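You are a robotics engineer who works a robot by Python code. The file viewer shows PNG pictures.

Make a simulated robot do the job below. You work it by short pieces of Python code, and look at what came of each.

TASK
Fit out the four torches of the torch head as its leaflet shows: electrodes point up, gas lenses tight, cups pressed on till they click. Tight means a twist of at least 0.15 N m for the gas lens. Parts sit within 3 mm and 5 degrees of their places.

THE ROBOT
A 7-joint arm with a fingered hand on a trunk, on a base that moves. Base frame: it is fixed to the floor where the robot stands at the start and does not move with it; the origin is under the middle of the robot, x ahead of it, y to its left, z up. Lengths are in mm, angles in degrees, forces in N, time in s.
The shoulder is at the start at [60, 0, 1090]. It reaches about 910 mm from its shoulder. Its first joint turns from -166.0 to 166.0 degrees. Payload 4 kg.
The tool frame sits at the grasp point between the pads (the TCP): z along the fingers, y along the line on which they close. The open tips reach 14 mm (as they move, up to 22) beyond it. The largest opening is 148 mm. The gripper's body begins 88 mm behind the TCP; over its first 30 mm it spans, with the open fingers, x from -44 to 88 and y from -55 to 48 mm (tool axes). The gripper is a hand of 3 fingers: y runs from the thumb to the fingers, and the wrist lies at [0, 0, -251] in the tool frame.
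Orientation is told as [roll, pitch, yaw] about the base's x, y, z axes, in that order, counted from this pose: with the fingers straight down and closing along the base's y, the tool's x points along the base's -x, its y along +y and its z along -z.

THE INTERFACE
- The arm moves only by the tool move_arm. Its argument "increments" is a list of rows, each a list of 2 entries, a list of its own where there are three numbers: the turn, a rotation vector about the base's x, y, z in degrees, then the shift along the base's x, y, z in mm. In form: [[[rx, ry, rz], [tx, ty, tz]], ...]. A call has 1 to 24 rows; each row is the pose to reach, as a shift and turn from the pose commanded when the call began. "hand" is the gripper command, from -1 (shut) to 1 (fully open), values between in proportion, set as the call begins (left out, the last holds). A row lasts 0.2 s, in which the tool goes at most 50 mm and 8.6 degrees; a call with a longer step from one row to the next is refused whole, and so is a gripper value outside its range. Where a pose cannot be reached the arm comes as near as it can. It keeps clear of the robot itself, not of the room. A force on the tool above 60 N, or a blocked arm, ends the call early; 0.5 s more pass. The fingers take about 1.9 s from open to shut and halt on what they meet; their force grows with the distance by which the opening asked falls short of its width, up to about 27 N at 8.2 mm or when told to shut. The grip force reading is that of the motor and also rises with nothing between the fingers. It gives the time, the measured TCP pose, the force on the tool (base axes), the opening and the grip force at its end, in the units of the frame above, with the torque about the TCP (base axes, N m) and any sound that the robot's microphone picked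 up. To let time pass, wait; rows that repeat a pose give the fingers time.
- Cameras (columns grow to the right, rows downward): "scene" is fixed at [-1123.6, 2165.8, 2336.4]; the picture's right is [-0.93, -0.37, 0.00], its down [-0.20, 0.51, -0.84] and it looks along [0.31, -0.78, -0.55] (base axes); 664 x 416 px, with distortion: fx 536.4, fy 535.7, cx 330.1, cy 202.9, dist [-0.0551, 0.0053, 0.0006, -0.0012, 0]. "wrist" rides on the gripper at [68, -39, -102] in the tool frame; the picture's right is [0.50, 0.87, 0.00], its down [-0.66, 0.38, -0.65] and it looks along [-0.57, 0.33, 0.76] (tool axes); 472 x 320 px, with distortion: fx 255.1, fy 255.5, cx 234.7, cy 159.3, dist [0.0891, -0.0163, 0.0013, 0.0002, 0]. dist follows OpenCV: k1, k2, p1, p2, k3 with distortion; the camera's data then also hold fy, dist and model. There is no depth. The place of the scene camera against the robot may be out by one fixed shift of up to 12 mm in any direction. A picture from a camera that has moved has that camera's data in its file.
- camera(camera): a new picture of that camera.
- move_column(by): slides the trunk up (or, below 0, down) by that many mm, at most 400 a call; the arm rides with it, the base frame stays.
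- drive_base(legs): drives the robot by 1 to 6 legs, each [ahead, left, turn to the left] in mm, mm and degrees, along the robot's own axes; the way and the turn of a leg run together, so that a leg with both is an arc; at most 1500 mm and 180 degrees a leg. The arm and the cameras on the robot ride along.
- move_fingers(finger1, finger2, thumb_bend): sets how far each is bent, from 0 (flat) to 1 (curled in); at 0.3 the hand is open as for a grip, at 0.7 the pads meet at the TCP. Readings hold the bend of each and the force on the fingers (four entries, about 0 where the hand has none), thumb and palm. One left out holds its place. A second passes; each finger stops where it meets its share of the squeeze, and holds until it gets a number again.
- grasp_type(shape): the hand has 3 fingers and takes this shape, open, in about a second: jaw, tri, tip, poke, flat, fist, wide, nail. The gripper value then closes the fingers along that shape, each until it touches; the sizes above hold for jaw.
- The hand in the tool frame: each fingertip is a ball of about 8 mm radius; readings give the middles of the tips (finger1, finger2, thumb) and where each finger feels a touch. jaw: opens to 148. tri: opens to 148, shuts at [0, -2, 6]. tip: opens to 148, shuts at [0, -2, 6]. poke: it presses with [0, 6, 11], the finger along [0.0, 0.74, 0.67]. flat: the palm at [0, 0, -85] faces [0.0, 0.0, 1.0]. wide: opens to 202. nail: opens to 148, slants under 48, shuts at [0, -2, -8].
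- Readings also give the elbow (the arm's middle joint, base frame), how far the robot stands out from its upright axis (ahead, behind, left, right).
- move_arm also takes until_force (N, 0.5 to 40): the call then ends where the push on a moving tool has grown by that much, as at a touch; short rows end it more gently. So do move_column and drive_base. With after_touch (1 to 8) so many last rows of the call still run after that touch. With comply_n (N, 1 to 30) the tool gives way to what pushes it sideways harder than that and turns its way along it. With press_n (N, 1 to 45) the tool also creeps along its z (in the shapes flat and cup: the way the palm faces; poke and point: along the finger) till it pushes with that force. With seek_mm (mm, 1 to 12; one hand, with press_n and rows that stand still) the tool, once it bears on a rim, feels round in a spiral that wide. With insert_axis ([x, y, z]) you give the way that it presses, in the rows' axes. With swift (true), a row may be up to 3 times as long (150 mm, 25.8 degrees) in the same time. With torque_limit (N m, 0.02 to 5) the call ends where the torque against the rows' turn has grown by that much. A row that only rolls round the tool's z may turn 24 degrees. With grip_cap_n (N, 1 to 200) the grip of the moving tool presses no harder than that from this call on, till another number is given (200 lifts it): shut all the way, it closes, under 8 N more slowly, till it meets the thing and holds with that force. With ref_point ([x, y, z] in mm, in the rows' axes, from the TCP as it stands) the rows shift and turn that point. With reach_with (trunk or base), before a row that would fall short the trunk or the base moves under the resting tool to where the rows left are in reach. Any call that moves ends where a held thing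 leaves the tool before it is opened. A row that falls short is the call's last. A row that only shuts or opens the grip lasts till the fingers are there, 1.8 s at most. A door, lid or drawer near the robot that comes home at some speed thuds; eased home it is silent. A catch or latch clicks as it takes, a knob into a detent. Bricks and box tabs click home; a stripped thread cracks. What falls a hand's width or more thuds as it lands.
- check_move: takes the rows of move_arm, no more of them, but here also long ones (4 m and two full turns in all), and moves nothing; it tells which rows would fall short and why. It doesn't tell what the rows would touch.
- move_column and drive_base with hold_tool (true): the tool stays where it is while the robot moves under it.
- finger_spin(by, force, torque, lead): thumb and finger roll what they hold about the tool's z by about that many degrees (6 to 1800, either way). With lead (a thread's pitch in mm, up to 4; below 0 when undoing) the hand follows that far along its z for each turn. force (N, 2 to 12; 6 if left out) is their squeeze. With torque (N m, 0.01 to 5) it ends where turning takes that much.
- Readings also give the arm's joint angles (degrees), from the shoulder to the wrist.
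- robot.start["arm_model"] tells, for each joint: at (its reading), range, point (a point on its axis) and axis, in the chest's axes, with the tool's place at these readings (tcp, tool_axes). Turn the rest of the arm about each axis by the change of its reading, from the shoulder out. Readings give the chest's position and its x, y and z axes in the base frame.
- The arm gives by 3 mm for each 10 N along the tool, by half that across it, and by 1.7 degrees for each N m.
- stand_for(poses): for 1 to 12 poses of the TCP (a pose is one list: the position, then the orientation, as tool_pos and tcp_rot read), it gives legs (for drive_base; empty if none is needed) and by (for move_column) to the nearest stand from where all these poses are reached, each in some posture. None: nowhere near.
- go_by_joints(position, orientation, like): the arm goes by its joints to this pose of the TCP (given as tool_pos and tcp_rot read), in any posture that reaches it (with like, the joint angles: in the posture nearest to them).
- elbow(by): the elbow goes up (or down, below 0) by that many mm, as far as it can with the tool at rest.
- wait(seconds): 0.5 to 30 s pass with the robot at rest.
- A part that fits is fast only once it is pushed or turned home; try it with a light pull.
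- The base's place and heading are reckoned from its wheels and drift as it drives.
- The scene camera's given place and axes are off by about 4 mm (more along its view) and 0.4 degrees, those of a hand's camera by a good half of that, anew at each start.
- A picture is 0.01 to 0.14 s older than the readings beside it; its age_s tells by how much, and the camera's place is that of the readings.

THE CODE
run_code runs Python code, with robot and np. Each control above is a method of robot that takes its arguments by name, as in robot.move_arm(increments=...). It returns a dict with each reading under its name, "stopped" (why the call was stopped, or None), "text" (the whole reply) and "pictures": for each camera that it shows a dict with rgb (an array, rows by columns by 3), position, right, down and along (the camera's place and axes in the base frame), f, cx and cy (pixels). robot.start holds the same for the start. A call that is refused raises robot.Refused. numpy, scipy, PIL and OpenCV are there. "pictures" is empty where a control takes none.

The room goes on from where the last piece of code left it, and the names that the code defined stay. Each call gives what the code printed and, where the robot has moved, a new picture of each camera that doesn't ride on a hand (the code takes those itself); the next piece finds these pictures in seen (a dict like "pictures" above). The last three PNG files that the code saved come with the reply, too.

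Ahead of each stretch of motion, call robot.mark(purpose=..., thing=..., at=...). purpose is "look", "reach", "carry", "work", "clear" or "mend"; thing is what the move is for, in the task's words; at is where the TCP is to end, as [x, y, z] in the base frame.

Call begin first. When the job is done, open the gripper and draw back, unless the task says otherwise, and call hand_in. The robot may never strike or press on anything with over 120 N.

Request:
begin()

```text
The code runs in /workdir/runs/start0.
time: 0.0
tool_pos: [298.8, -260.8, 1164.6]
tcp_rot: [-0.1, -0.1, 0.0]
contact_force: [0.5, 0.8, -0.1]
moment: [-0.03, 0.0, -0.01]
grip_width: 147.7
finger_force: 0.0
shape: jaw
bend: [0.3, 0.3, 0.3]
finger forces: [0.0, 0.0, 0.0, 0.1, 0.0, 0.0]
fingertips: [[71.2, 40.9, 5.4], [-70.9, 41.0, 6.1], [0.2, -82.3, 5.8]]
joint angles: [45.3, -1.5, -2.3, 100.1, -0.1, 81.4, -137.6]
elbow: [78.3, -24.0, 1429.5]
trunk travel left (down, up): [-525.0, 65.0]
robot x, y, heading: [1.5, -1.2, 0.0]
stands out: [380.0, 285.0, 327.0, 352.0]
chest position: [0.6, 0.7, 1089.1]
chest axes: [[1.0, 0.0, 0.0], [0.0, 1.0, 0.0], [0.0, 0.0, 1.0]]
at 0 s; pictures: scene
```

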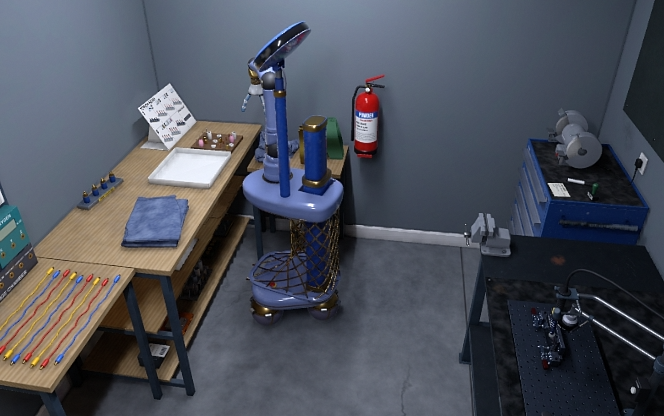

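```python
from PIL import Image
import cv2, json
print({k:(v if k!='pictures' else list(v.keys())) for k,v in robot.start.items() if k!='text'})
s=robot.camera(camera='scene')
p=s['pictures']['scene']
print({k:v for k,v in p.items() if k!='rgb'})
im=Image.fromarray(p['rgb'])
im.crop((60,70,280,260)).resize((1320,1140),Image.LANCZOS).save('a.png')
w=robot.camera(camera='wrist')
pw=w['pictures']['wrist']
print({k:v for k,v in pw.items() if k!='rgb'})
Image.fromarray(pw['rgb']).resize((1416,960),Image.LANCZOS).save('b.png')
```

```text
{'stopped': None, 'time': 0.0, 'tool_pos': [298.8, -260.8, 1164.6], 'tcp_rot': [-0.1, -0.1, 0.0], 'contact_force': [0.5, 0.8, -0.1], 'moment': [-0.03, 0.0, -0.01], 'grip_width': 147.7, 'finger_force': 0.0, 'shape': 'jaw', 'bend': [0.3, 0.3, 0.3], 'finger forces': [0.0, 0.0, 0.0, 0.1, 0.0, 0.0], 'fingertips': [[71.2, 40.9, 5.4], [-70.9, 41.0, 6.1], [0.2, -82.3, 5.8]], 'joint angles': [45.3, -1.5, -2.3, 100.1, -0.1, 81.4, -137.6], 'elbow': [78.3, -24.0, 1429.5], 'trunk travel left (down, up)': [-525.0, 65.0], 'robot x, y, heading': [1.5, -1.2, 0.0], 'stands out': [380.0, 285.0, 327.0, 352.0], 'chest position': [0.6, 0.7, 1089.1], 'chest axes': [[1.0, 0.0, 0.0], [0.0, 1.0, 0.0], [0.0, 0.0, 1.0]], 'pictures': ['scene', 'wrist'], 'arm_model': {'at': [45.26, -1.49, -2.34, 100.12, -0.06, 81.37, -137.6], 'range': [[-164.0, 164.0], [-84.0, 118.0], [-147.0, 147.0], [2.0, 147.0], [-164.0, 164.0], [-115.0, 115.0], [-172.0, 172.0]], 'point': [[60.0, 0.0, -161.7], [60.0, 0.0, 0.2], [58.2, 1.8, 101.1], [78.5, -20.8, 337.6], [151.1, -100.4, 358.2], [297.7, -260.9, 325.2], [297.7, -260.9, 255.2]], 'axis': [[0.0, 0.0, -1.0], [0.7103, 0.7039, 0.0], [-0.0183, 0.0185, 0.9997], [0.7385, 0.6743, 0.0011], [0.6667, -0.73, -0.1501], [0.7384, 0.6744, 0.0], [-0.0001, 0.0001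, -1.0]], 'slides': [False, False, False, False, False, False, False], 'tcp': [297.7, -260.9, 74.5], 'tool_axes': [[-1.0, 0.0, 0.0001], [0.0, 1.0, 0.0001], [-0.0001, 0.0001, -1.0]]}}
{'position': array([-1123.6,  2165.8,  2336.4]), 'right': array([-0.9273, -0.3742,  0.    ]), 'down': array([-0.2045,  0.5068, -0.8374]), 'along': array([ 0.3134, -0.7766, -0.5465]), 'f': 536.4, 'cx': 330.1, 'cy': 202.9, 'fy': 535.7, 'dist': array([-0.0551,  0.0053,  0.0006, -0.0012,  0.    ]), 'model': 'radial', 'age_s': 0.032}
{'position': array([ 228.3, -300.5, 1267.3]), 'right': array([-0.4994,  0.8664, -0.0022]), 'down': array([0.6548, 0.3791, 0.6539]), 'along': array([ 0.5672,  0.3251, -0.7567]), 'f': 255.1, 'cx': 234.7, 'cy': 159.3, 'fy': 255.5, 'dist': array([ 0.0891, -0.0163,  0.0013,  0.0002,  0.    ]), 'model': 'radial', 'age_s': 0.026}
at 0 s; pictures: a.png, b.png
```

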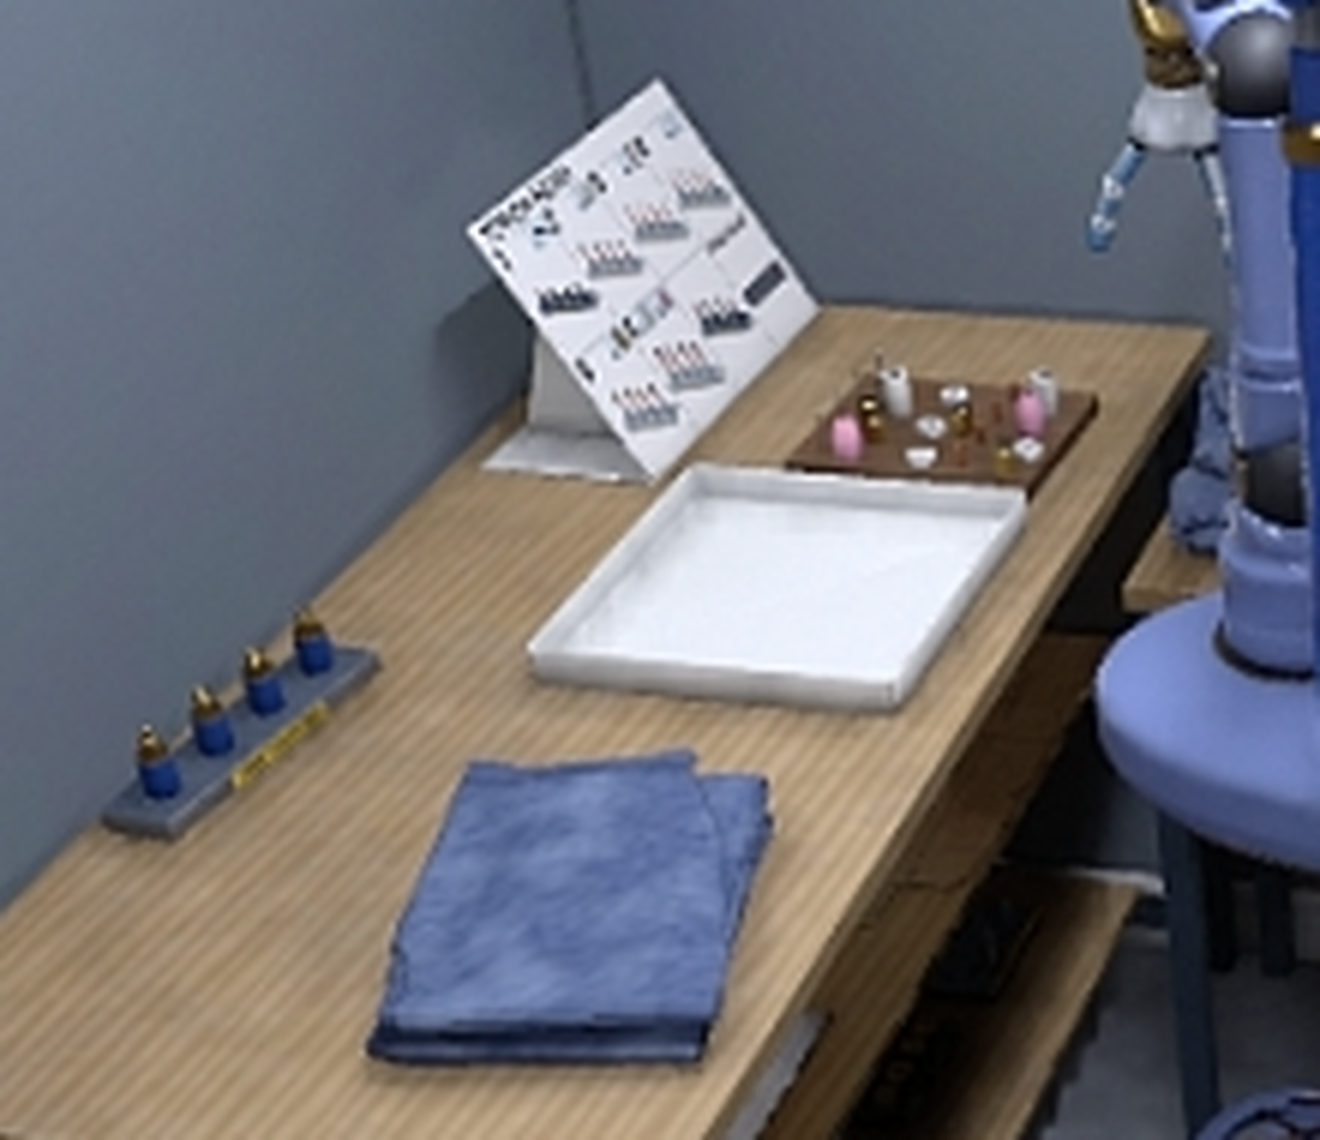

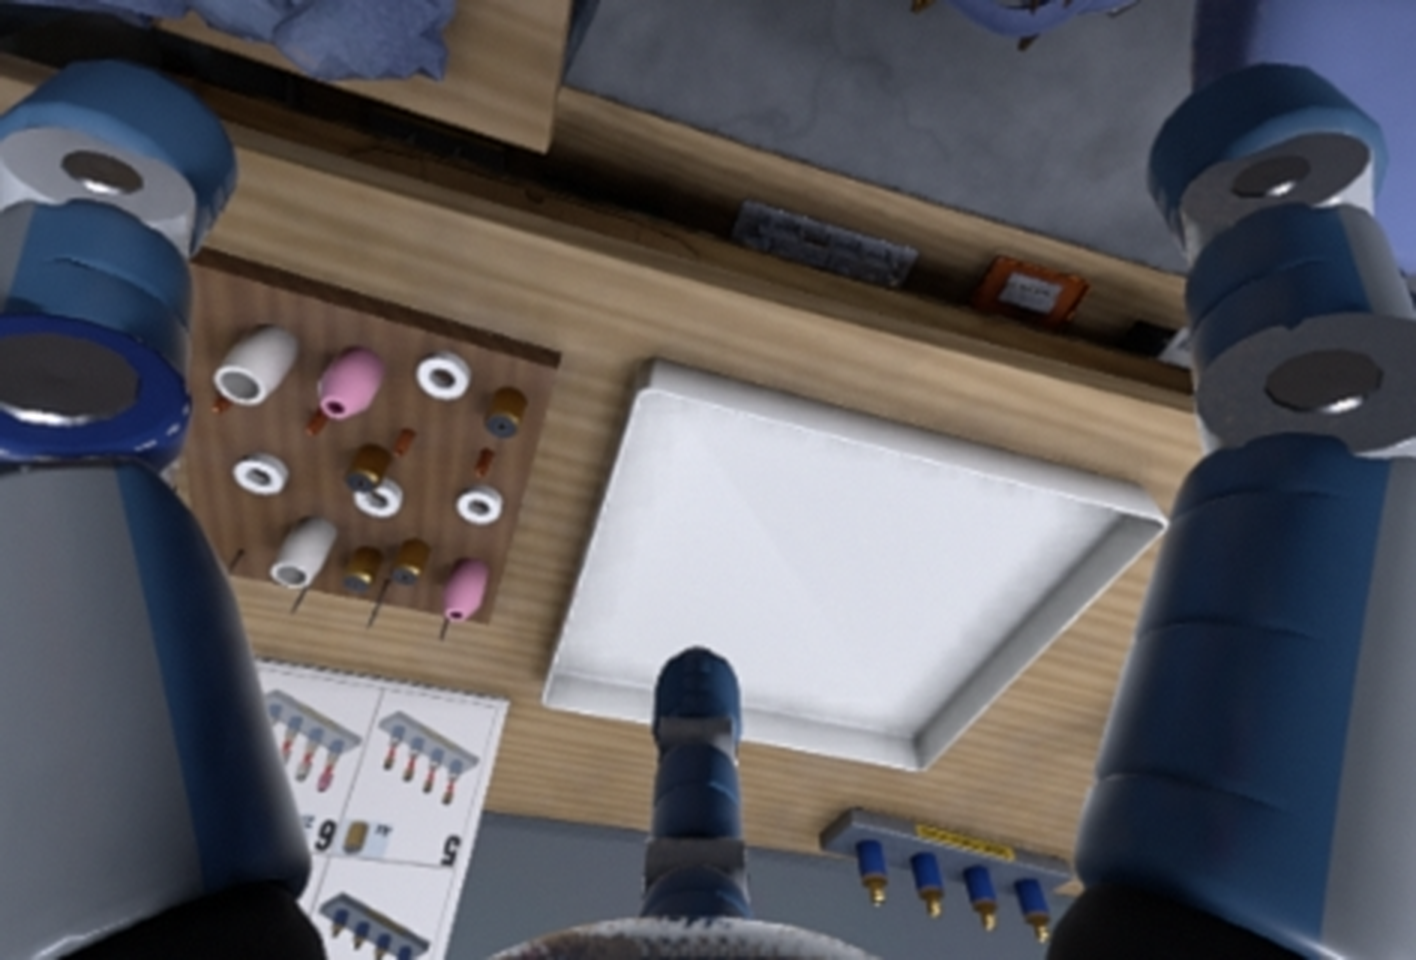

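```python
from scipy.spatial.transform import Rotation as Rot
def K(p): return np.array([[p['f'],0,p['cx']],[0,p.get('fy',p['f']),p['cy']],[0,0,1.]])
def Rc(p): return np.array([p['right'],p['down'],p['along']],float)
def ray(p,u,v):
    n=cv2.undistortPoints(np.array([[[u,v]]],float),K(p),np.array(p['dist'],float))[0,0]
    d=Rc(p).T@np.array([n[0],n[1],1.]); return np.array(p['position'],float),d/np.linalg.norm(d)
def onz(p,u,v,z):
    o,d=ray(p,u,v); return o+d*(z-o[2])/d[2]
def proj(p,X):
    X=np.atleast_2d(np.array(X,float)); Xc=(X-p['position'])@Rc(p).T
    return cv2.projectPoints(Xc,np.zeros(3),np.zeros(3),K(p),np.array(p['dist'],float))[0].reshape(-1,2)
def tri(obs):
    A=np.zeros((3,3));b=np.zeros(3);rs=[]
    for p,u,v in obs:
        o,d=ray(p,u,v);M=np.eye(3)-np.outer(d,d);A+=M;b+=M@o;rs.append((o,M))
    X=np.linalg.solve(A,b); return X,[round(float(np.linalg.norm(M@(X-o))),1) for o,M in rs]
S0=p;W0=pw
sc=lambda x,y:(S0,60+(x+.5)/6-.5,70+(y+.5)/6-.5)
wc=lambda x,y:(W0,(x+.5)/3-.5,(y+.5)/3-.5)
np.set_printoptions(precision=1,suppress=True)
for n,a,b in [('tray near-left',(895,683),(1166,522)),('tray far-left',(530,650),(920,768)),('tray far-right',(697,465),(545,703)),('tray near-right',(1026,490),(640,392)),
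 ('board near-left',(1030,478),(560,365)),('board far-left',(790,460),(490,622)),('leaflet bl',(655,480),(508,700)),
 ('torch R',(308,610),(878,903)),('torch2',(255,650),(935,915)),('torch3',(202,688),(990,927)),('torch4',(148,728),(1043,940)),
 ('pink1',(846,418),(457,613)),('pink2',(1030,392),(335,407)),('white1',(896,370),(290,573)),('white2',(1043,372),(237,385))]:
    print(n,*tri([sc(*a),wc(*b)]))
```

```text
tray near-left [388.2 153.2 877.5] [7.3, 7.3]
tray far-left [725.8 224.8 877.8] [6.1, 6.1]
tray far-right [ 797.7 -129.7  882.9] [7.1, 7.1]
tray near-right [ 469.3 -205.7  879.5] [7.8, 7.8]
board near-left [ 490.4 -251.7  864.1] [4.1, 4.1]
board far-left [ 742.2 -203.9  863.4] [7.2, 7.2]
leaflet bl [ 866.5 -144.9  845.6] [7.0, 7.0]
torch R [901.1 300.3 923. ] [6.1, 6.1]
torch2 [896.5 373.6 921.7] [5.3, 5.3]
torch3 [890.2 444.7 922.4] [3.7, 3.7]
torch4 [883.6 515.4 923.4] [3.0, 3.0]
pink1 [ 691.5 -237.5  904. ] [7.0, 7.0]
pink2 [ 549.4 -354.4  904.4] [7.2, 7.2]
white1 [ 702.  -346.6  906.4] [6.5, 6.5]
white2 [ 562.5 -402.6  902.9] [6.8, 6.8]
at 0 s; pictures: none, as the robot has not moved
```

```python
zt=848
for n,a in [('edge1',(240,146)),('edge2',(700,262)),('edge3',(1185,392)),('back1',(490,812)),('back2',(820,850)),('head c1',(822,848)),('head c2',(850,822)),('head c3',(1075,872))]:
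    print(n,onz(*wc(*a),zt))
for n,a in [('front far corner',(1208,328)),('front',(720,1130)),('back1',(520,400)),('back2',(0,912)),('leaf bl',(655,480)),('leaf br',(820,305)),('head',(108,828)),('head',(170,838)),('head',(380,665))]:
    print(n,onz(*sc(*a),zt))
im=Image.fromarray(S0['rgb'])
im.crop((180,100,400,340)).resize((1100,1200),Image.LANCZOS).save('a.png')
Image.fromarray(W0['rgb']).rotate(180).crop((90,0,210,60)).resize((1440,720),Image.BICUBIC).save('b.png')
im.crop((130,78,202,155)).resize((1080,1155),Image.BICUBIC).save('c.png')
for P in ([890,400,960,0,0,0],[900,300,960,0,0,0],[883,515,960,0,0,0],[700,-300,900,0,0,0]):
    r=robot.stand_for(poses=[P]); print(r['text'])
```

```text
edge1 [ 466.8 -438.9  848. ]
edge2 [ 400.5 -205.7  848. ]
edge3 [325.  108.5 848. ]
back1 [1089.3  -83.2  848. ]
back2 [981.4 291.4 848. ]
head c1 [976.  290.5 848. ]
head c2 [907.  280.5 848. ]
head c3 [861.9 580.8 848. ]
front far corner [ 505.4 -657.1  848. ]
front [178.3 710.  848. ]
back1 [1097.2 -231.1  848. ]
back2 [891.2 698.6 848. ]
leaf bl [ 851.7 -131.8  848. ]
leaf br [ 937.3 -551.6  848. ]
head [899.6 568.9 848. ]
head [839.  560.8 848. ]
head [865.  265.2 848. ]
legs: None
by: None
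legs: None
by: None
legs: None
by: None
legs: [[150.0, -150.0, 0.0]]
by: 0.0
at 0 s; pictures: scene, a.png, b.png, c.png
```

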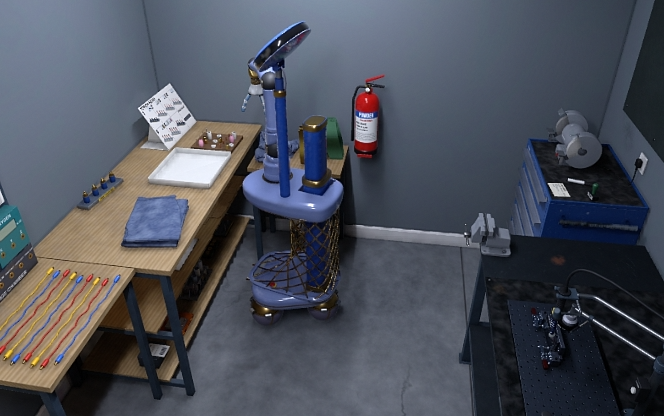

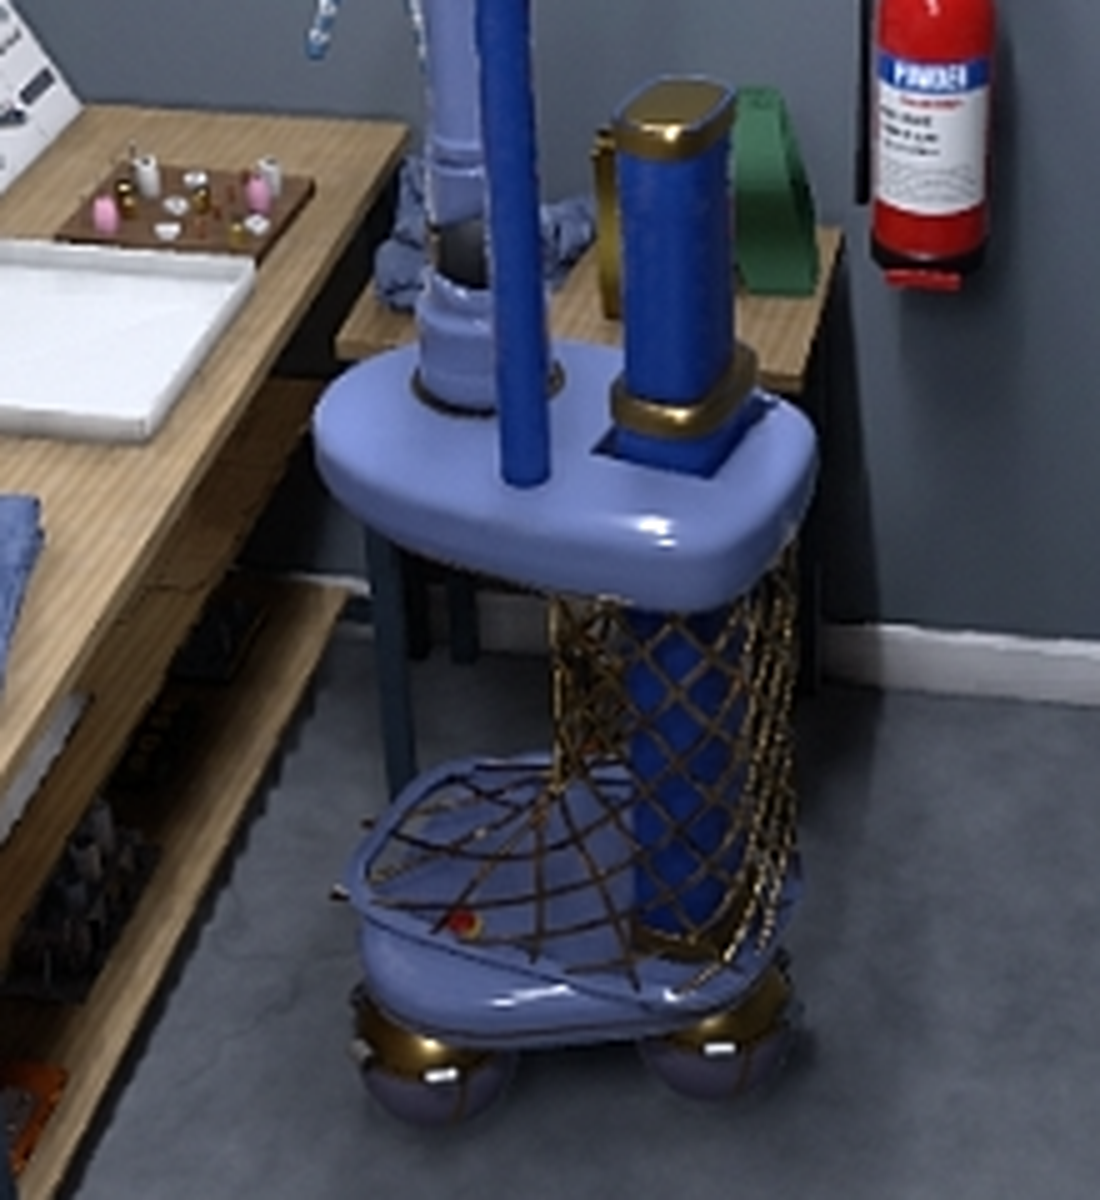

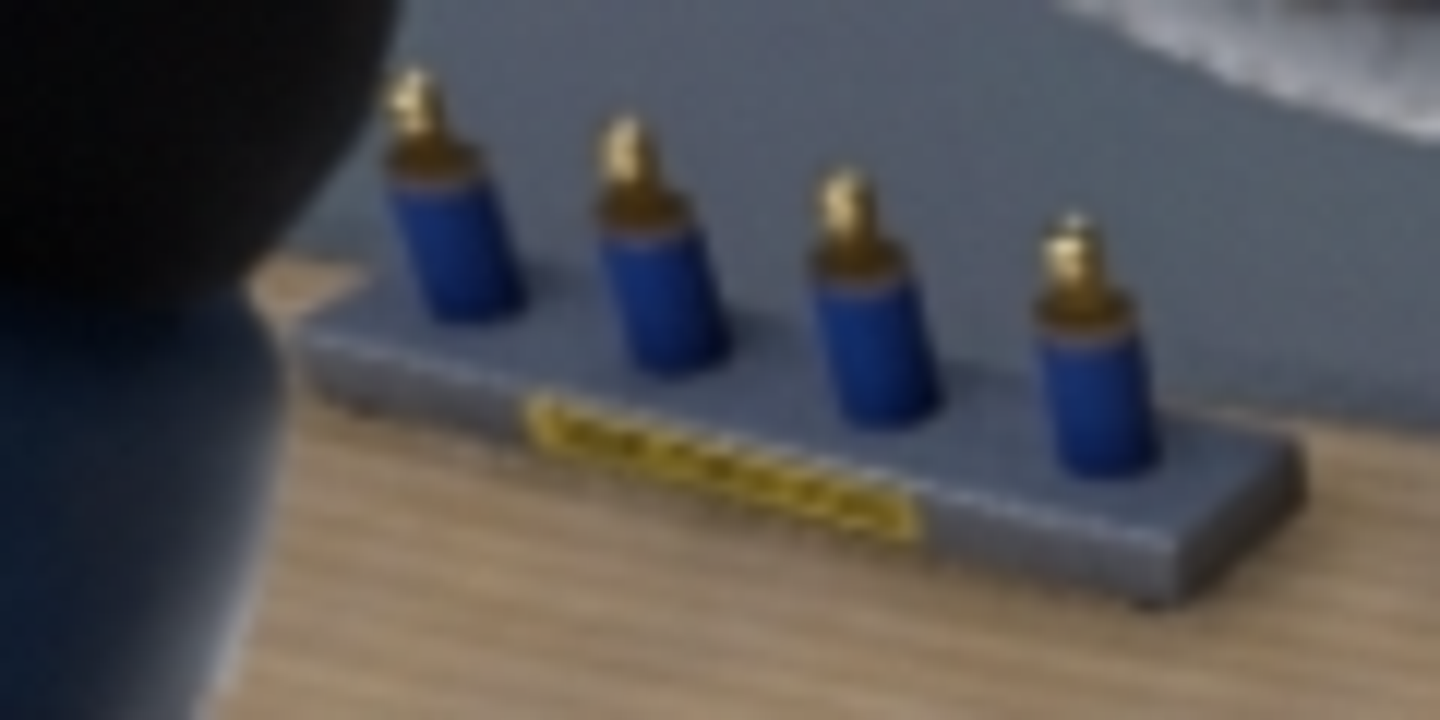

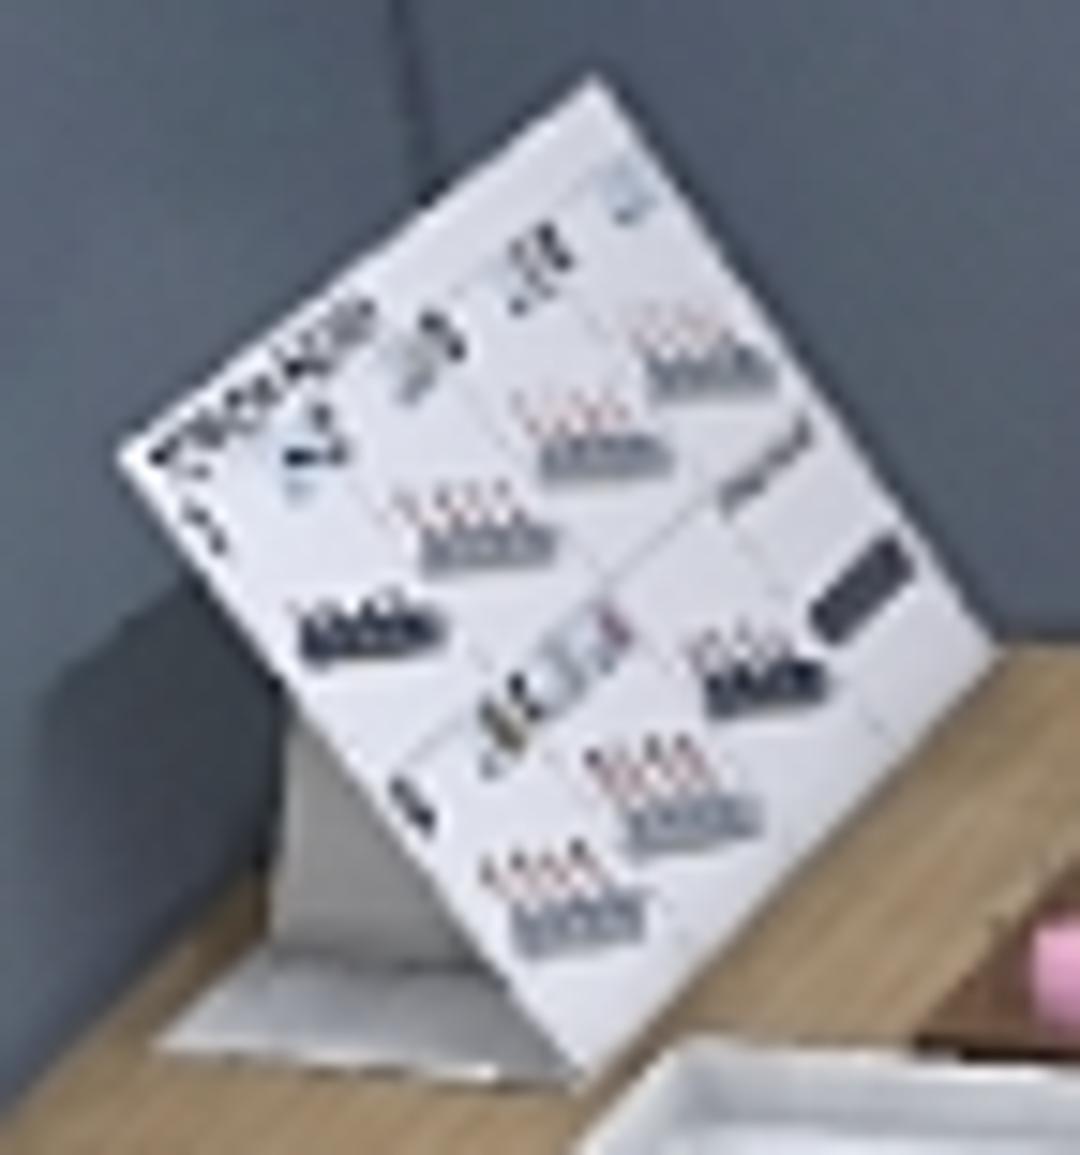

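```python
sc2=lambda x,y:(S0,180+(x+.5)/5-.5,100+(y+.5)/5-.5)
print('side table corner',*tri([sc2(337,343),wc(550,150)]))
for n,a,z in [('wheel FL',(440,1070),70),('wheel BL',(725,1045),70),('plate front',(314,420),860),('plate back',(818,440),860),('plate left',(680,560),860),('arm base',(485,375),880),('base front',(348,880),260),('base back',(805,880),260),('side tbl',(800,375),760),('side tbl',(843,230),760),('shelf',(345,590),180),('shelf',(40,1190),180)]:
    print(n,onz(*sc2(*a),z))
nb=np.array([0.9726,0.2326,0]);tb=np.array([-0.2326,0.9726,0])
cur=np.array([298.8,-260.8,1164.6])
for z in (880,960,1050):
  for x in (600,650,680,700,720):
    r=robot.check_move(increments=[[[0,0,0],list(np.array([x,0,z])-cur)]])
    print(z,x,r['text'][:300].replace('\n',' | '))
```

```text
side table corner [ 430.4 -306.4  717.8] [5.7, 5.7]
wheel FL [ 70.4 189.1  70. ]
wheel BL [-224.5   24.9   70. ]
plate front [227.7  67.8 860. ]
plate back [-285.7  -95.   860. ]
plate left [-240.2  167.1  860. ]
arm base [ 84.9 -55.6 880. ]
base front [214.9 118.1 260. ]
base back [-282.5  -83.1  260. ]
side tbl [-157.6 -376.6  760. ]
side tbl [ -74.7 -744.8  760. ]
shelf [ 575.7 -506.7  180. ]
shelf [325.  606.4 180. ]
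880 600 every row is in reach | fingertips at the last pose, as now bent (base frame): [[528.0, 41.0, 874.0], [670.0, 41.0, 874.0], [599.0, -82.0, 874.0]]
880 650 every row is in reach | fingertips at the last pose, as now bent (base frame): [[578.0, 41.0, 874.0], [720.0, 41.0, 874.0], [649.0, -82.0, 874.0]]
880 680 every row is in reach | fingertips at the last pose, as now bent (base frame): [[608.0, 41.0, 874.0], [750.0, 41.0, 874.0], [679.0, -82.0, 874.0]]
880 700 every row is in reach | fingertips at the last pose, as now bent (base frame): [[628.0, 41.0, 874.0], [770.0, 41.0, 874.0], [699.0, -82.0, 874.0]]
880 720 every row is in reach | fingertips at the last pose, as now bent (base frame): [[648.0, 41.0, 874.0], [790.0, 41.0, 874.0], [719.0, -82.0, 874.0]]
960 600 every row is in reach | fingertips at the last pose, as now bent (base frame): [[528.0, 41.0, 954.0], [670.0, 41.0, 954.0], [599.0, -82.0, 954.0]]
960 650 every row is in reach | fingertips at the last pose, as now bent (base frame): [[578.0, 41.0, 954.0], [720.0, 41.0, 954.0], [649.0, -82.0, 954.0]]
960 680 every row is in reach | fingertips at the last pose, as now bent (base frame): [[608.0, 41.0, 954.0], [750.0, 41.0, 954.0], [679.0, -82.0, 954.0]]
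960 700 every row is in reach | fingertips at the last pose, as now bent (base frame): [[628.0, 41.0, 954.0], [770.0, 41.0, 954.0], [699.0, -82.0, 954.0]]
960 720 would fall short: row 1 (row 1: the arm is stretched; short by 9.0 mm and 0.0 degrees; the last pose is in reach with the trunk moved by 50.0 mm; with reach_with the robot looks for a place from which the rows are in reach) | fingertips at the last pose, as now bent (base frame): [[648.0, 41.0, 954.0]
1050 600 every row is in reach | fingertips at the last pose, as now bent (base frame): [[528.0, 41.0, 1044.0], [670.0, 41.0, 1044.0], [599.0, -82.0, 1044.0]]
1050 650 every row is in reach | fingertips at the last pose, as now bent (base frame): [[578.0, 41.0, 1044.0], [720.0, 41.0, 1044.0], [649.0, -82.0, 1044.0]]
1050 680 every row is in reach | fingertips at the last pose, as now bent (base frame): [[608.0, 41.0, 1044.0], [750.0, 41.0, 1044.0], [679.0, -82.0, 1044.0]]
1050 700 would fall short: row 1 (row 1: the arm is stretched; short by 12.0 mm and 0.0 degrees; the last pose is in reach with the trunk moved by 50.0 mm; with reach_with the robot looks for a place from which the rows are in reach) | fingertips at the last pose, as now bent (base frame): [[628.0, 41.0, 1044.
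1050 720 would fall short: row 1 (row 1: the arm is stretched; short by 39.0 mm and 0.0 degrees; no clear posture reaches the last pose from here; it does with the base 100.0 mm ahead and 0.0 to the left; it does with the tool turned by [21.0, -21.0, 0.0] degrees about the base axes; with reach_with the robo
at 0 s; pictures: scene
```

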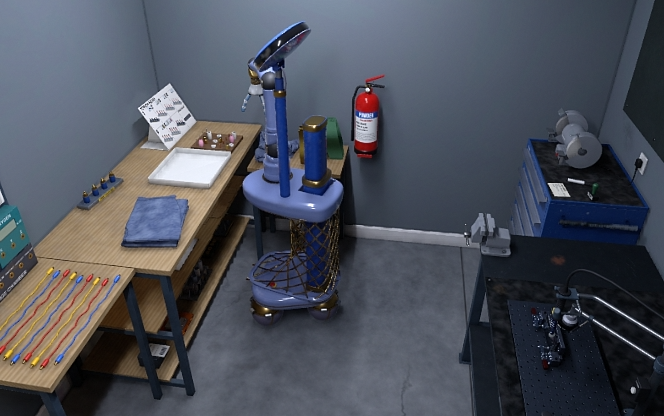

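```python
AB=lambda X:np.array([X@nb,X@tb,X[2]])
XY=lambda a,b,z:a*nb+b*tb+np.array([0,0,z])
for z in (800,860):
  for a in [(1197,10),(1193,80),(1300,235),(1410,275)]: print('plate',z,onz(*wc(*a),z))
for z in (100,260):
  for a in [(915,8),(1025,45),(1020,35),(960,10),(1135,10)]: print('base',z,onz(*wc(*a),z))
for z in (130,180,250):
  print('shelf',z,AB(onz(*wc(570,88),z)),AB(onz(*wc(1180,272),z)),AB(onz(*sc2(345,590),z)),AB(onz(*sc2(40,1190),z)))
bl=onz(*sc(655,480),848);br=onz(*sc(820,305),848)
e=(br-bl)/np.linalg.norm(br-bl)
for c,px in ((bl,(468,230)),(br,(658,78))):
    o,d=ray(*sc(*px)); t=((c-o)@e)/(d@e); print('top',o+t*d)
for a in [(370,1055),(700,1060),(770,780),(470,765)]: print('cloth',AB(onz(*sc(*a),850)))
for a in [(230,572),(305,590),(383,588),(447,620),(195,252),(560,355)]: print('board',AB(onz(*wc(*a),864)))
Image.fromarray(W0['rgb']).crop((280,0,472,120)).resize((1344,840),Image.BICUBIC).save('b.png')
Image.fromarray(W0['rgb']).rotate(180).crop((280,95,420,245)).resize((1120,1200),Image.BICUBIC).save('a.png')
```

```text
plate 800 [179.8 -40.6 800. ]
plate 800 [201.4 -14.3 800. ]
plate 800 [227.6 115.2 800. ]
plate 800 [212.7 196.3 800. ]
plate 860 [186.1 -74.  860. ]
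plate 860 [204.9 -51.  860. ]
plate 860 [227.7  61.8 860. ]
plate 860 [214.7 132.5 860. ]
base 100 [274.2  34.9 100. ]
base 100 [236.5 188.5 100. ]
base 100 [231.4 174.3 100. ]
base 100 [248.2  86.7 100. ]
base 100 [143.3 280.9 100. ]
base 260 [267.9 -11.1 260. ]
base 260 [235.3 121.5 260. ]
base 260 [231.  109.2 260. ]
base 260 [245.4  33.7 260. ]
base 260 [155.  201.2 260. ]
shelf 130 [ 482.4 -439.3  130. ] [479.4 514.9 130. ] [ 466.  -696.2  130. ] [481.4 471.2 130. ]
shelf 180 [ 467.9 -435.2  180. ] [465. 477. 180.] [ 442.1 -626.8  180. ] [457.2 514.2 180. ]
shelf 250 [ 447.5 -429.4  250. ] [444.9 424.1 250. ] [ 408.6 -529.5  250. ] [423.2 574.4 250. ]
top [ 999.6 -101.7 1107.4]
top [1084.9 -521.5 1103.9]
cloth [636.  606.3 850. ]
cloth [384.1 573.8 850. ]
cloth [475.3 192.3 850. ]
cloth [742.9 207.9 850. ]
board [ 677.1 -563.8  864. ]
board [ 684.1 -512.5  864. ]
board [ 665.9 -456.1  864. ]
board [ 692.4 -406.   864. ]
board [ 410.1 -556.3  864. ]
board [ 416.3 -360.1  864. ]
at 0 s; pictures: b.png, a.png
```

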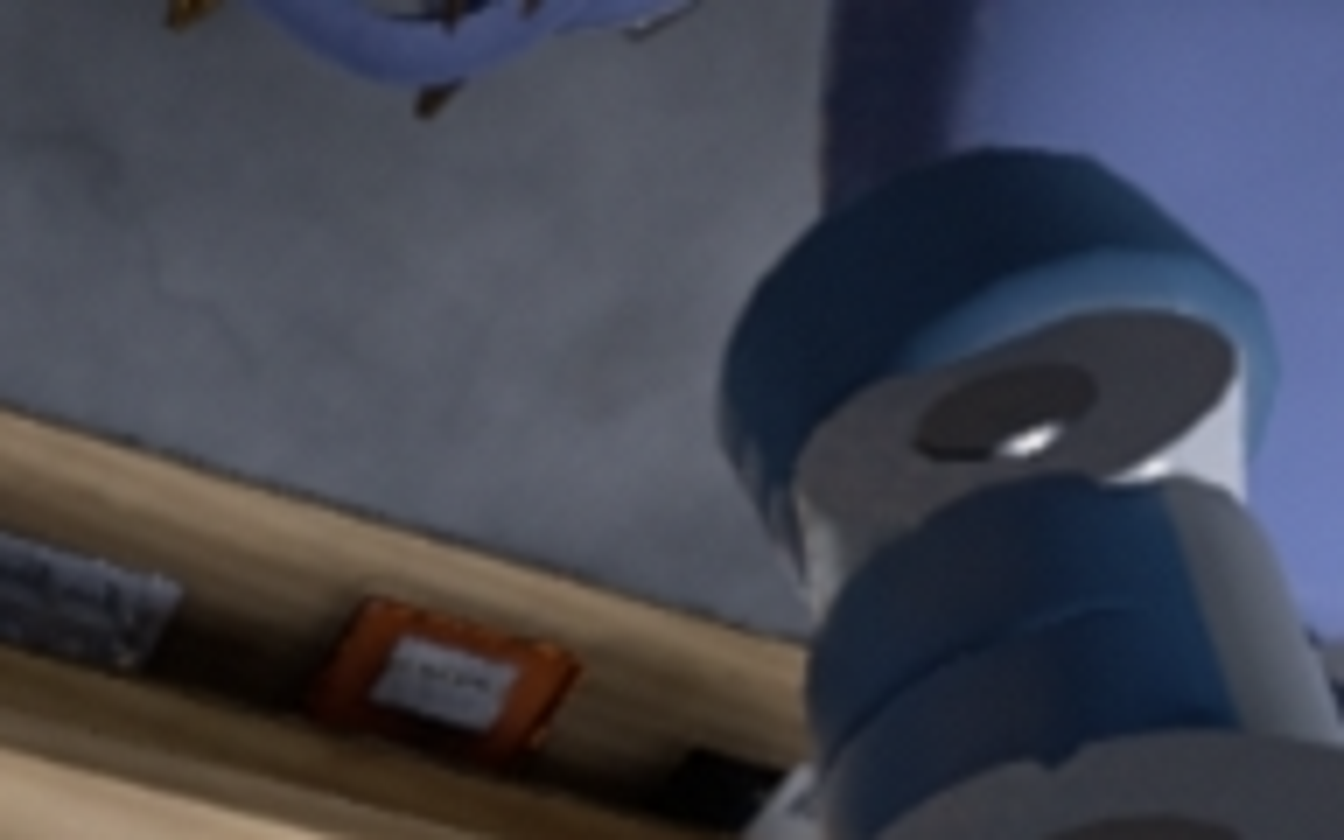

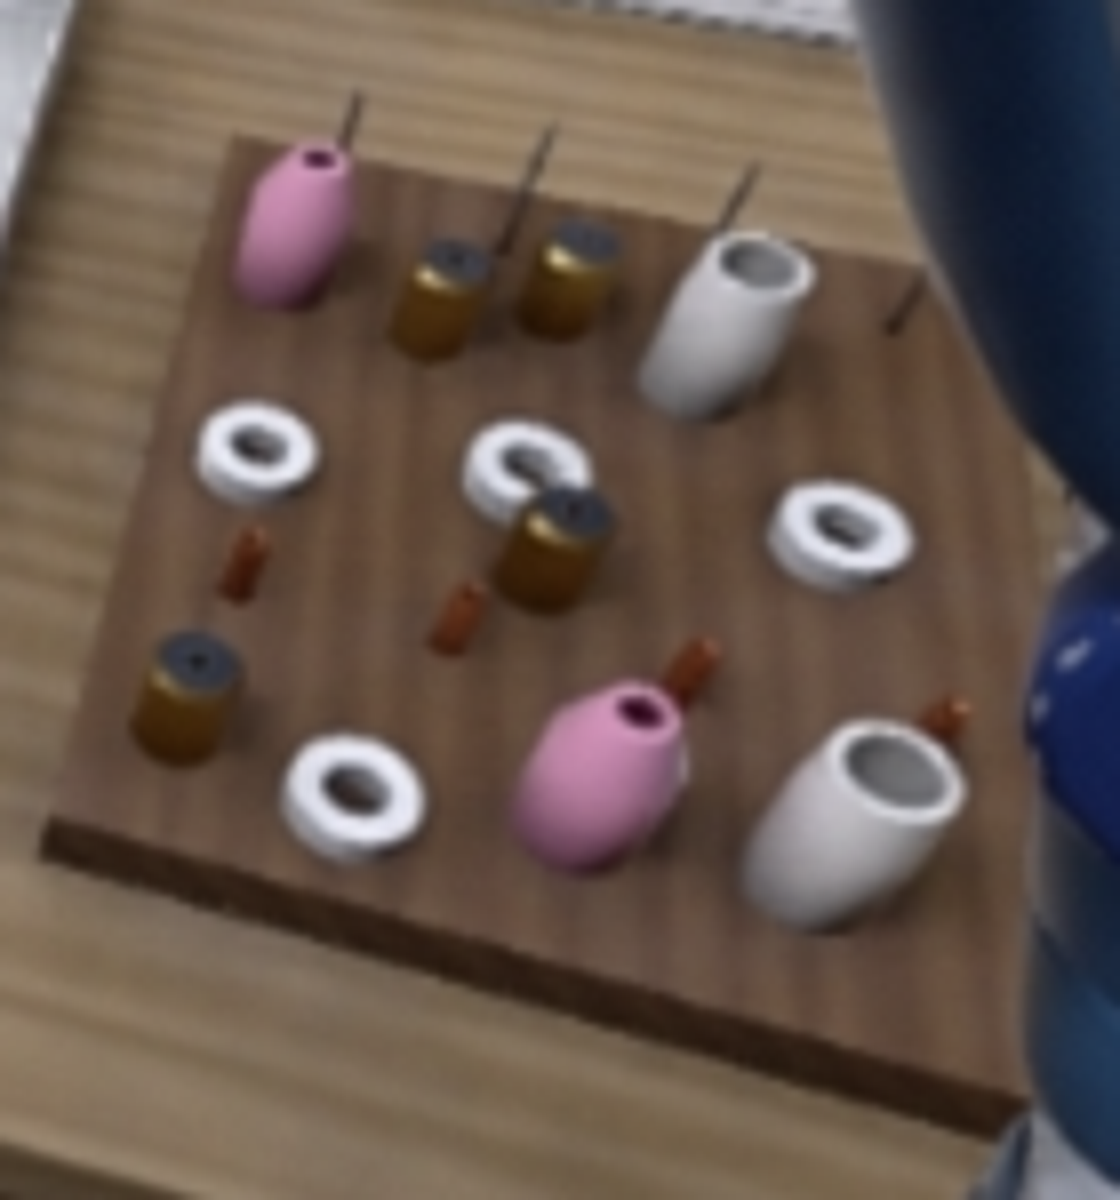

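```python
R0=np.diag([-1.,1,-1])
def rpy2R(r): return Rot.from_euler('xyz',r,degrees=True).as_matrix()@R0
def R2rpy(R): return Rot.from_matrix(R@R0.T).as_euler('xyz',degrees=True)
def Rv(v): return Rot.from_rotvec(np.radians(v)).as_matrix()
def vR(R): return np.degrees(Rot.from_matrix(R).as_rotvec())
class St: pass
G=St(); G.last=robot.start; G.p=np.array(robot.start['tool_pos']); G.R=rpy2R(robot.start['tcp_rot'])
Rt=rpy2R(w['tcp_rot']) if 'tcp_rot' in w else G.R
print([k for k in w.keys()])
CAMp=Rt.T@(W0['position']-G.p); CAMR=Rc(W0)@Rt
print(CAMp,np.round(CAMR,4).tolist())
def vcam(p,R):
    d=dict(W0); d.pop('rgb'); d['position']=p+R@CAMp; M=CAMR@R.T; d['right'],d['down'],d['along']=M; return d
# free mask
m=np.zeros((320,472),np.uint8)
cv2.fillPoly(m,[np.array([(0,0),(472,0),(472,20),(400,20),(382,50),(394,150),(362,250),(345,305),(252,305),(250,215),(215,215),(212,305),(108,305),(100,270),(62,160),(66,90),(80,50),(50,15),(0,15)])],1)
dt=cv2.distanceTransform(np.pad(m,1),cv2.DIST_L2,5)[1:-1,1:-1]
LC=np.array([[857,-137,848],[942,-557,848],[1090,-526,1105],[1005,-107,1107.]])
pts=np.array([LC[0]*(1-s)*(1-t)+LC[1]*s*(1-t)+LC[2]*s*t+LC[3]*(1-s)*t for s in np.linspace(0.02,.98,9) for t in np.linspace(0.05,.95,5)])
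from scipy.optimize import minimize
from scipy.ndimage import map_coordinates, distance_transform_edt
sd=distance_transform_edt(np.pad(m,300))-distance_transform_edt(1-np.pad(m,300))
def evalp(x,sh):
    p_=x[:3]*100;R=Rv(x[3:]*30)@G.R;c=vcam(p_,R);uv=proj(c,pts)
    s_=map_coordinates(sd,[uv[:,1]+300,uv[:,0]+300],order=1,mode='nearest')
    area=cv2.contourArea(proj(c,LC).astype(np.float32))
    wr=p_-251*R[:,2]
    return area,s_.min(),np.linalg.norm(wr-sh),np.linalg.norm(x[3:]*30),np.minimum(s_-2,0)
for sh in (np.array([60,0,1120.]),XY(150,-150,1120)):
  best=None
  for seed in range(6):
    rs=np.random.RandomState(seed)
    x0=np.r_[6.5,-3.2,11,rs.randn(3)*0.6+[0,-1,0]]
    def f(x):
        a,s_,d,ang,pen=evalp(x,sh); return -np.sqrt(a)+0.3*ang+0.3*np.sum(pen**2)**.5*3+2*max(0,d-635)
    r=minimize(f,x0,method='Nelder-Mead',options=dict(maxiter=2500))
    print(round(r.fun),r.x[:3]*100,r.x[3:]*30,np.array(evalp(r.x,sh)[:4]))
```

```text
['stopped', 'text', 'taken', 'pictures']
[  70.3  -39.9 -102.8] [[0.4994, 0.8664, -0.0002], [-0.6559, 0.378, -0.6534], [-0.5659, 0.3264, 0.7571]]
-183 [ 657.4 -441.6  971.7] [  9.5 -52.5   7.7] [39982.1     1.    635.     53.9]
-256 [ 796.6 -248.9 1041.1] [-10.3 -37.2 -23.1] [86219.6   -15.    635.     45. ]
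-265 [ 792.7 -233.9 1026.5] [ -8.3 -35.3 -30.3] [79934.3    -1.4   635.     47.3]
-220 [ 743.4 -356.6 1058.4] [-17.2 -32.7   2.2] [63827.    -10.6   635.     37. ]
-260 [ 831.4 -253.5  969.3] [  0.3 -52.1 -29.5] [122726.7    -48.3    615.6     59.9]
-226 [ 716.5 -374.9 1036.5] [  8.1 -41.6  -8.9] [57816.      1.    635.     43.3]
-257 [ 818.5 -433.6  996. ] [ 26.3 -39.   -7.1] [96215.8   -29.3   635.     47.6]
-256 [ 818.3 -436.2  991.9] [ 26.9 -40.4  -6.2] [95533.7   -28.4   635.     48.9]
-281 [ 833.2 -225.8  971.4] [ -9.1 -50.6 -34.5] [109455.8    -21.4    483.      61.9]
-231 [ 783.  -383.5 1114.5] [-13.5 -21.5   4.1] [65406.1   -10.3   596.     25.7]
-257 [ 791.5 -331.5 1124.8] [  0.9 -23.  -17.6] [71220.2     1.    602.1    29. ]
-258 [ 781.1 -345.3 1106.9] [  6.8 -26.  -19.3] [72485.1     1.    584.3    33.1]
at 0 s; pictures: none, as the robot has not moved
```

```python
from scipy.interpolate import CubicSpline, PchipInterpolator
LOG=[]
def upd(r,p=None,R=None):
    G.last=r; G.mp=np.array(r['tool_pos'],float); G.mR=rpy2R(r['tcp_rot'])
    if p is None or r['stopped']: G.p=G.mp.copy(); G.R=G.mR.copy()
    else: G.p=np.array(p,float); G.R=R
    LOG.append(r['text'])
def brief(r):
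    keys=['time','stopped','tool_pos','tcp_rot','contact_force','moment','grip_width','finger_force']
    print({k:r.get(k) for k in keys})
    for l in r['text'].split('\n'):
        if l.split(':')[0] not in keys+['shape','bend','finger forces','fingertips','joint angles','elbow','trunk travel left (down, up)','robot x, y, heading','stands out','chest position','chest axes']: print('   ',l)
def mkrows(way,vmax=42,wmax=7.5,nmin=2,ease=True,corner=0):
    # way: list of (p,R); polyline with rounded corners, eased
    P=[G.p]+[np.array(q,float) for q,_ in way]; Rs=[G.R]+[R for _,R in way]
    dp=[];dr=[];seg=[]
    for i in range(len(P)-1):
        rv=vR(Rs[i+1]@Rs[i].T); L=max(np.linalg.norm(P[i+1]-P[i])/vmax,np.linalg.norm(rv)/wmax,1e-6); seg.append((L,rv))
    T=np.r_[0,np.cumsum([s[0] for s in seg])]; tot=T[-1]
    def at(t):
        t=min(max(t,0),tot); i=min(np.searchsorted(T,t,side='right')-1,len(seg)-1); f=(t-T[i])/seg[i][0]
        return P[i]+(P[i+1]-P[i])*f, Rv(seg[i][1]*f)@Rs[i]
    n=max(nmin,int(np.ceil(tot+(1.2 if ease else 0))))
    if ease:
        wv=np.ones(n); 
        if n>=3: wv[0]=0.5; wv[-1]=0.35
        if n>=6: wv[-2]=0.8
        while tot/wv.sum()>1.1: n+=1; wv=np.r_[wv[:1],1,wv[1:]]
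    else: wv=np.ones(n)
    ts=np.cumsum(wv)/wv.sum()*tot
    rows=[]
    for t in ts:
        q,R=at(t)
        if corner and t<tot-1e-6:
            h=min(corner,t,tot-t); q=np.mean([at(t+u)[0] for u in np.linspace(-h,h,7)],0)
        rows.append([[round(float(v),3) for v in vR(R@G.R.T)],[round(float(v),2) for v in q-G.p]])
    return rows
def go(way,vmax=42,wmax=7.5,nmin=2,ease=True,corner=0,hold=0,quiet=False,**kw):
    rows=mkrows(way,vmax,wmax,nmin,ease,corner); rows+= [rows[-1]]*hold
    assert len(rows)<=24,len(rows)
    r=robot.move_arm(increments=rows,**kw); upd(r,way[-1][0],way[-1][1])
    if not quiet: brief(r)
    return r
def chk(way,**kw):
    r=robot.check_move(increments=mkrows(way,**kw)[:24]); print(r['text'][:500]); return r
PICS=[]
def snap(name=None,scale=3,rot=True):
    q=robot.camera(camera='wrist')['pictures']['wrist']; q['tp']=G.mp.copy(); q['tR']=G.mR.copy(); q['r']=G.last; PICS.append(q)
    if name:
        im=Image.fromarray(q['rgb']); 
        if rot: im=im.rotate(180)
        im.resize((472*scale,320*scale),Image.BICUBIC).save(name)
    return q
def rectify(q,O,ex,ey,w_,h_,s):
    xs,ys=np.meshgrid((np.arange(int(w_*s))+.5)/s,(np.arange(int(h_*s))+.5)/s)
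    X=O+xs[...,None]*ex+ys[...,None]*ey
    uv=proj(q,X.reshape(-1,3)).reshape(*xs.shape,2).astype(np.float32)
    return cv2.remap(q['rgb'],uv[...,0],uv[...,1],cv2.INTER_LANCZOS4)
pL=np.array([775,-262,1040.]);RL=Rv([-6,-37,-25])@G.R
print(evalp(np.r_[pL/100,np.array([-6,-37,-25])/30],np.array([60,0,1090.]))[:4],proj(vcam(pL,RL),LC),vcam(pL,RL)['position'])
r=chk([(pL,RL)])
```

```text
(76194.40301855825, np.float64(-12.536653811128748), np.float64(627.7692170729913), np.float64(45.05552130427524)) [[423.2  15.9]
 [ 63.8  -1. ]
 [ 74.4 200.9]
 [344.1 287.2]] [ 650.5 -249.1 1077.8]
every row is in reach
fingertips at the last pose, as now bent (base frame): [[744.0, -201.0, 994.0], [845.0, -252.0, 1079.0], [742.0, -338.0, 1032.0]]
at 0 s; pictures: scene
```

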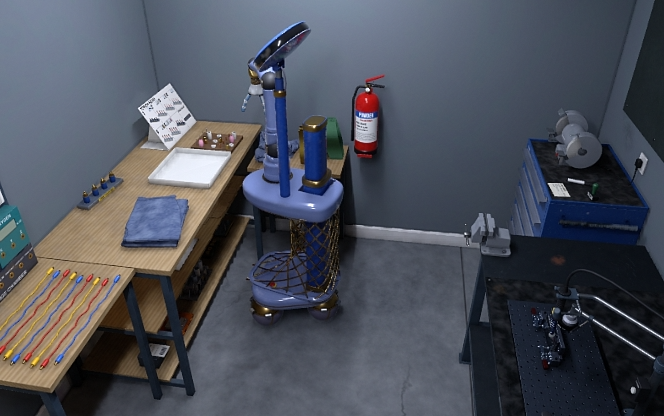

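```python
RL=Rv([-6,-35,-25])@G.R; pL=np.array([772,-262,1038.])
print(proj(vcam(pL,RL),LC))
robot.mark(purpose='look',thing='leaflet',at=pL.tolist())
r=go([(pL,RL)]); print(r['text'])
q=snap('a.png')
ex=(LC[1]-LC[0]);ex/=np.linalg.norm(ex);ey=LC[0]-LC[3];ey/=np.linalg.norm(ey)
Image.fromarray(rectify(q,LC[3]-20*ex-20*ey,ex,ey,470,340,3.2)).save('b.png')
```

```text
[[413.8  27.3]
 [ 64.5  10.6]
 [ 70.9 209.8]
 [343.5 295. ]]
{'time': 3.1, 'stopped': None, 'tool_pos': [771.2, -260.7, 1036.9], 'tcp_rot': [2.2, -35.0, -26.6], 'contact_force': [0.1, -0.2, 0.0], 'moment': [-0.01, 0.04, 0.01], 'grip_width': 147.7, 'finger_force': 0.0}
    joints allow a turn about the tool's z of: [280.0, -100.0]
time: 3.1
tool_pos: [771.2, -260.7, 1036.9]
tcp_rot: [2.2, -35.0, -26.6]
contact_force: [0.1, -0.2, 0.0]
moment: [-0.01, 0.04, 0.01]
grip_width: 147.7
finger_force: 0.0
shape: jaw
bend: [0.3, 0.3, 0.3]
finger forces: [0.1, 0.1, 0.0, 0.0, 0.0, 0.0]
fingertips: [[71.2, 40.9, 5.4], [-70.9, 41.0, 6.1], [0.2, -82.3, 5.8]]
joint angles: [18.7, 52.5, -1.8, 48.2, -0.8, 44.4, -83.1]
elbow: [336.4, -98.0, 1265.0]
joints allow a turn about the tool's z of: [280.0, -100.0]
trunk travel left (down, up): [-525.0, 65.0]
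robot x, y, heading: [1.5, -1.2, 0.0]
stands out: [855.0, 285.0, 327.0, 348.0]
chest position: [0.6, 0.7, 1089.1]
chest axes: [[1.0, 0.0, 0.0], [0.0, 1.0, 0.0], [0.0, 0.0, 1.0]]
at 3 s; pictures: scene, a.png, b.png
```

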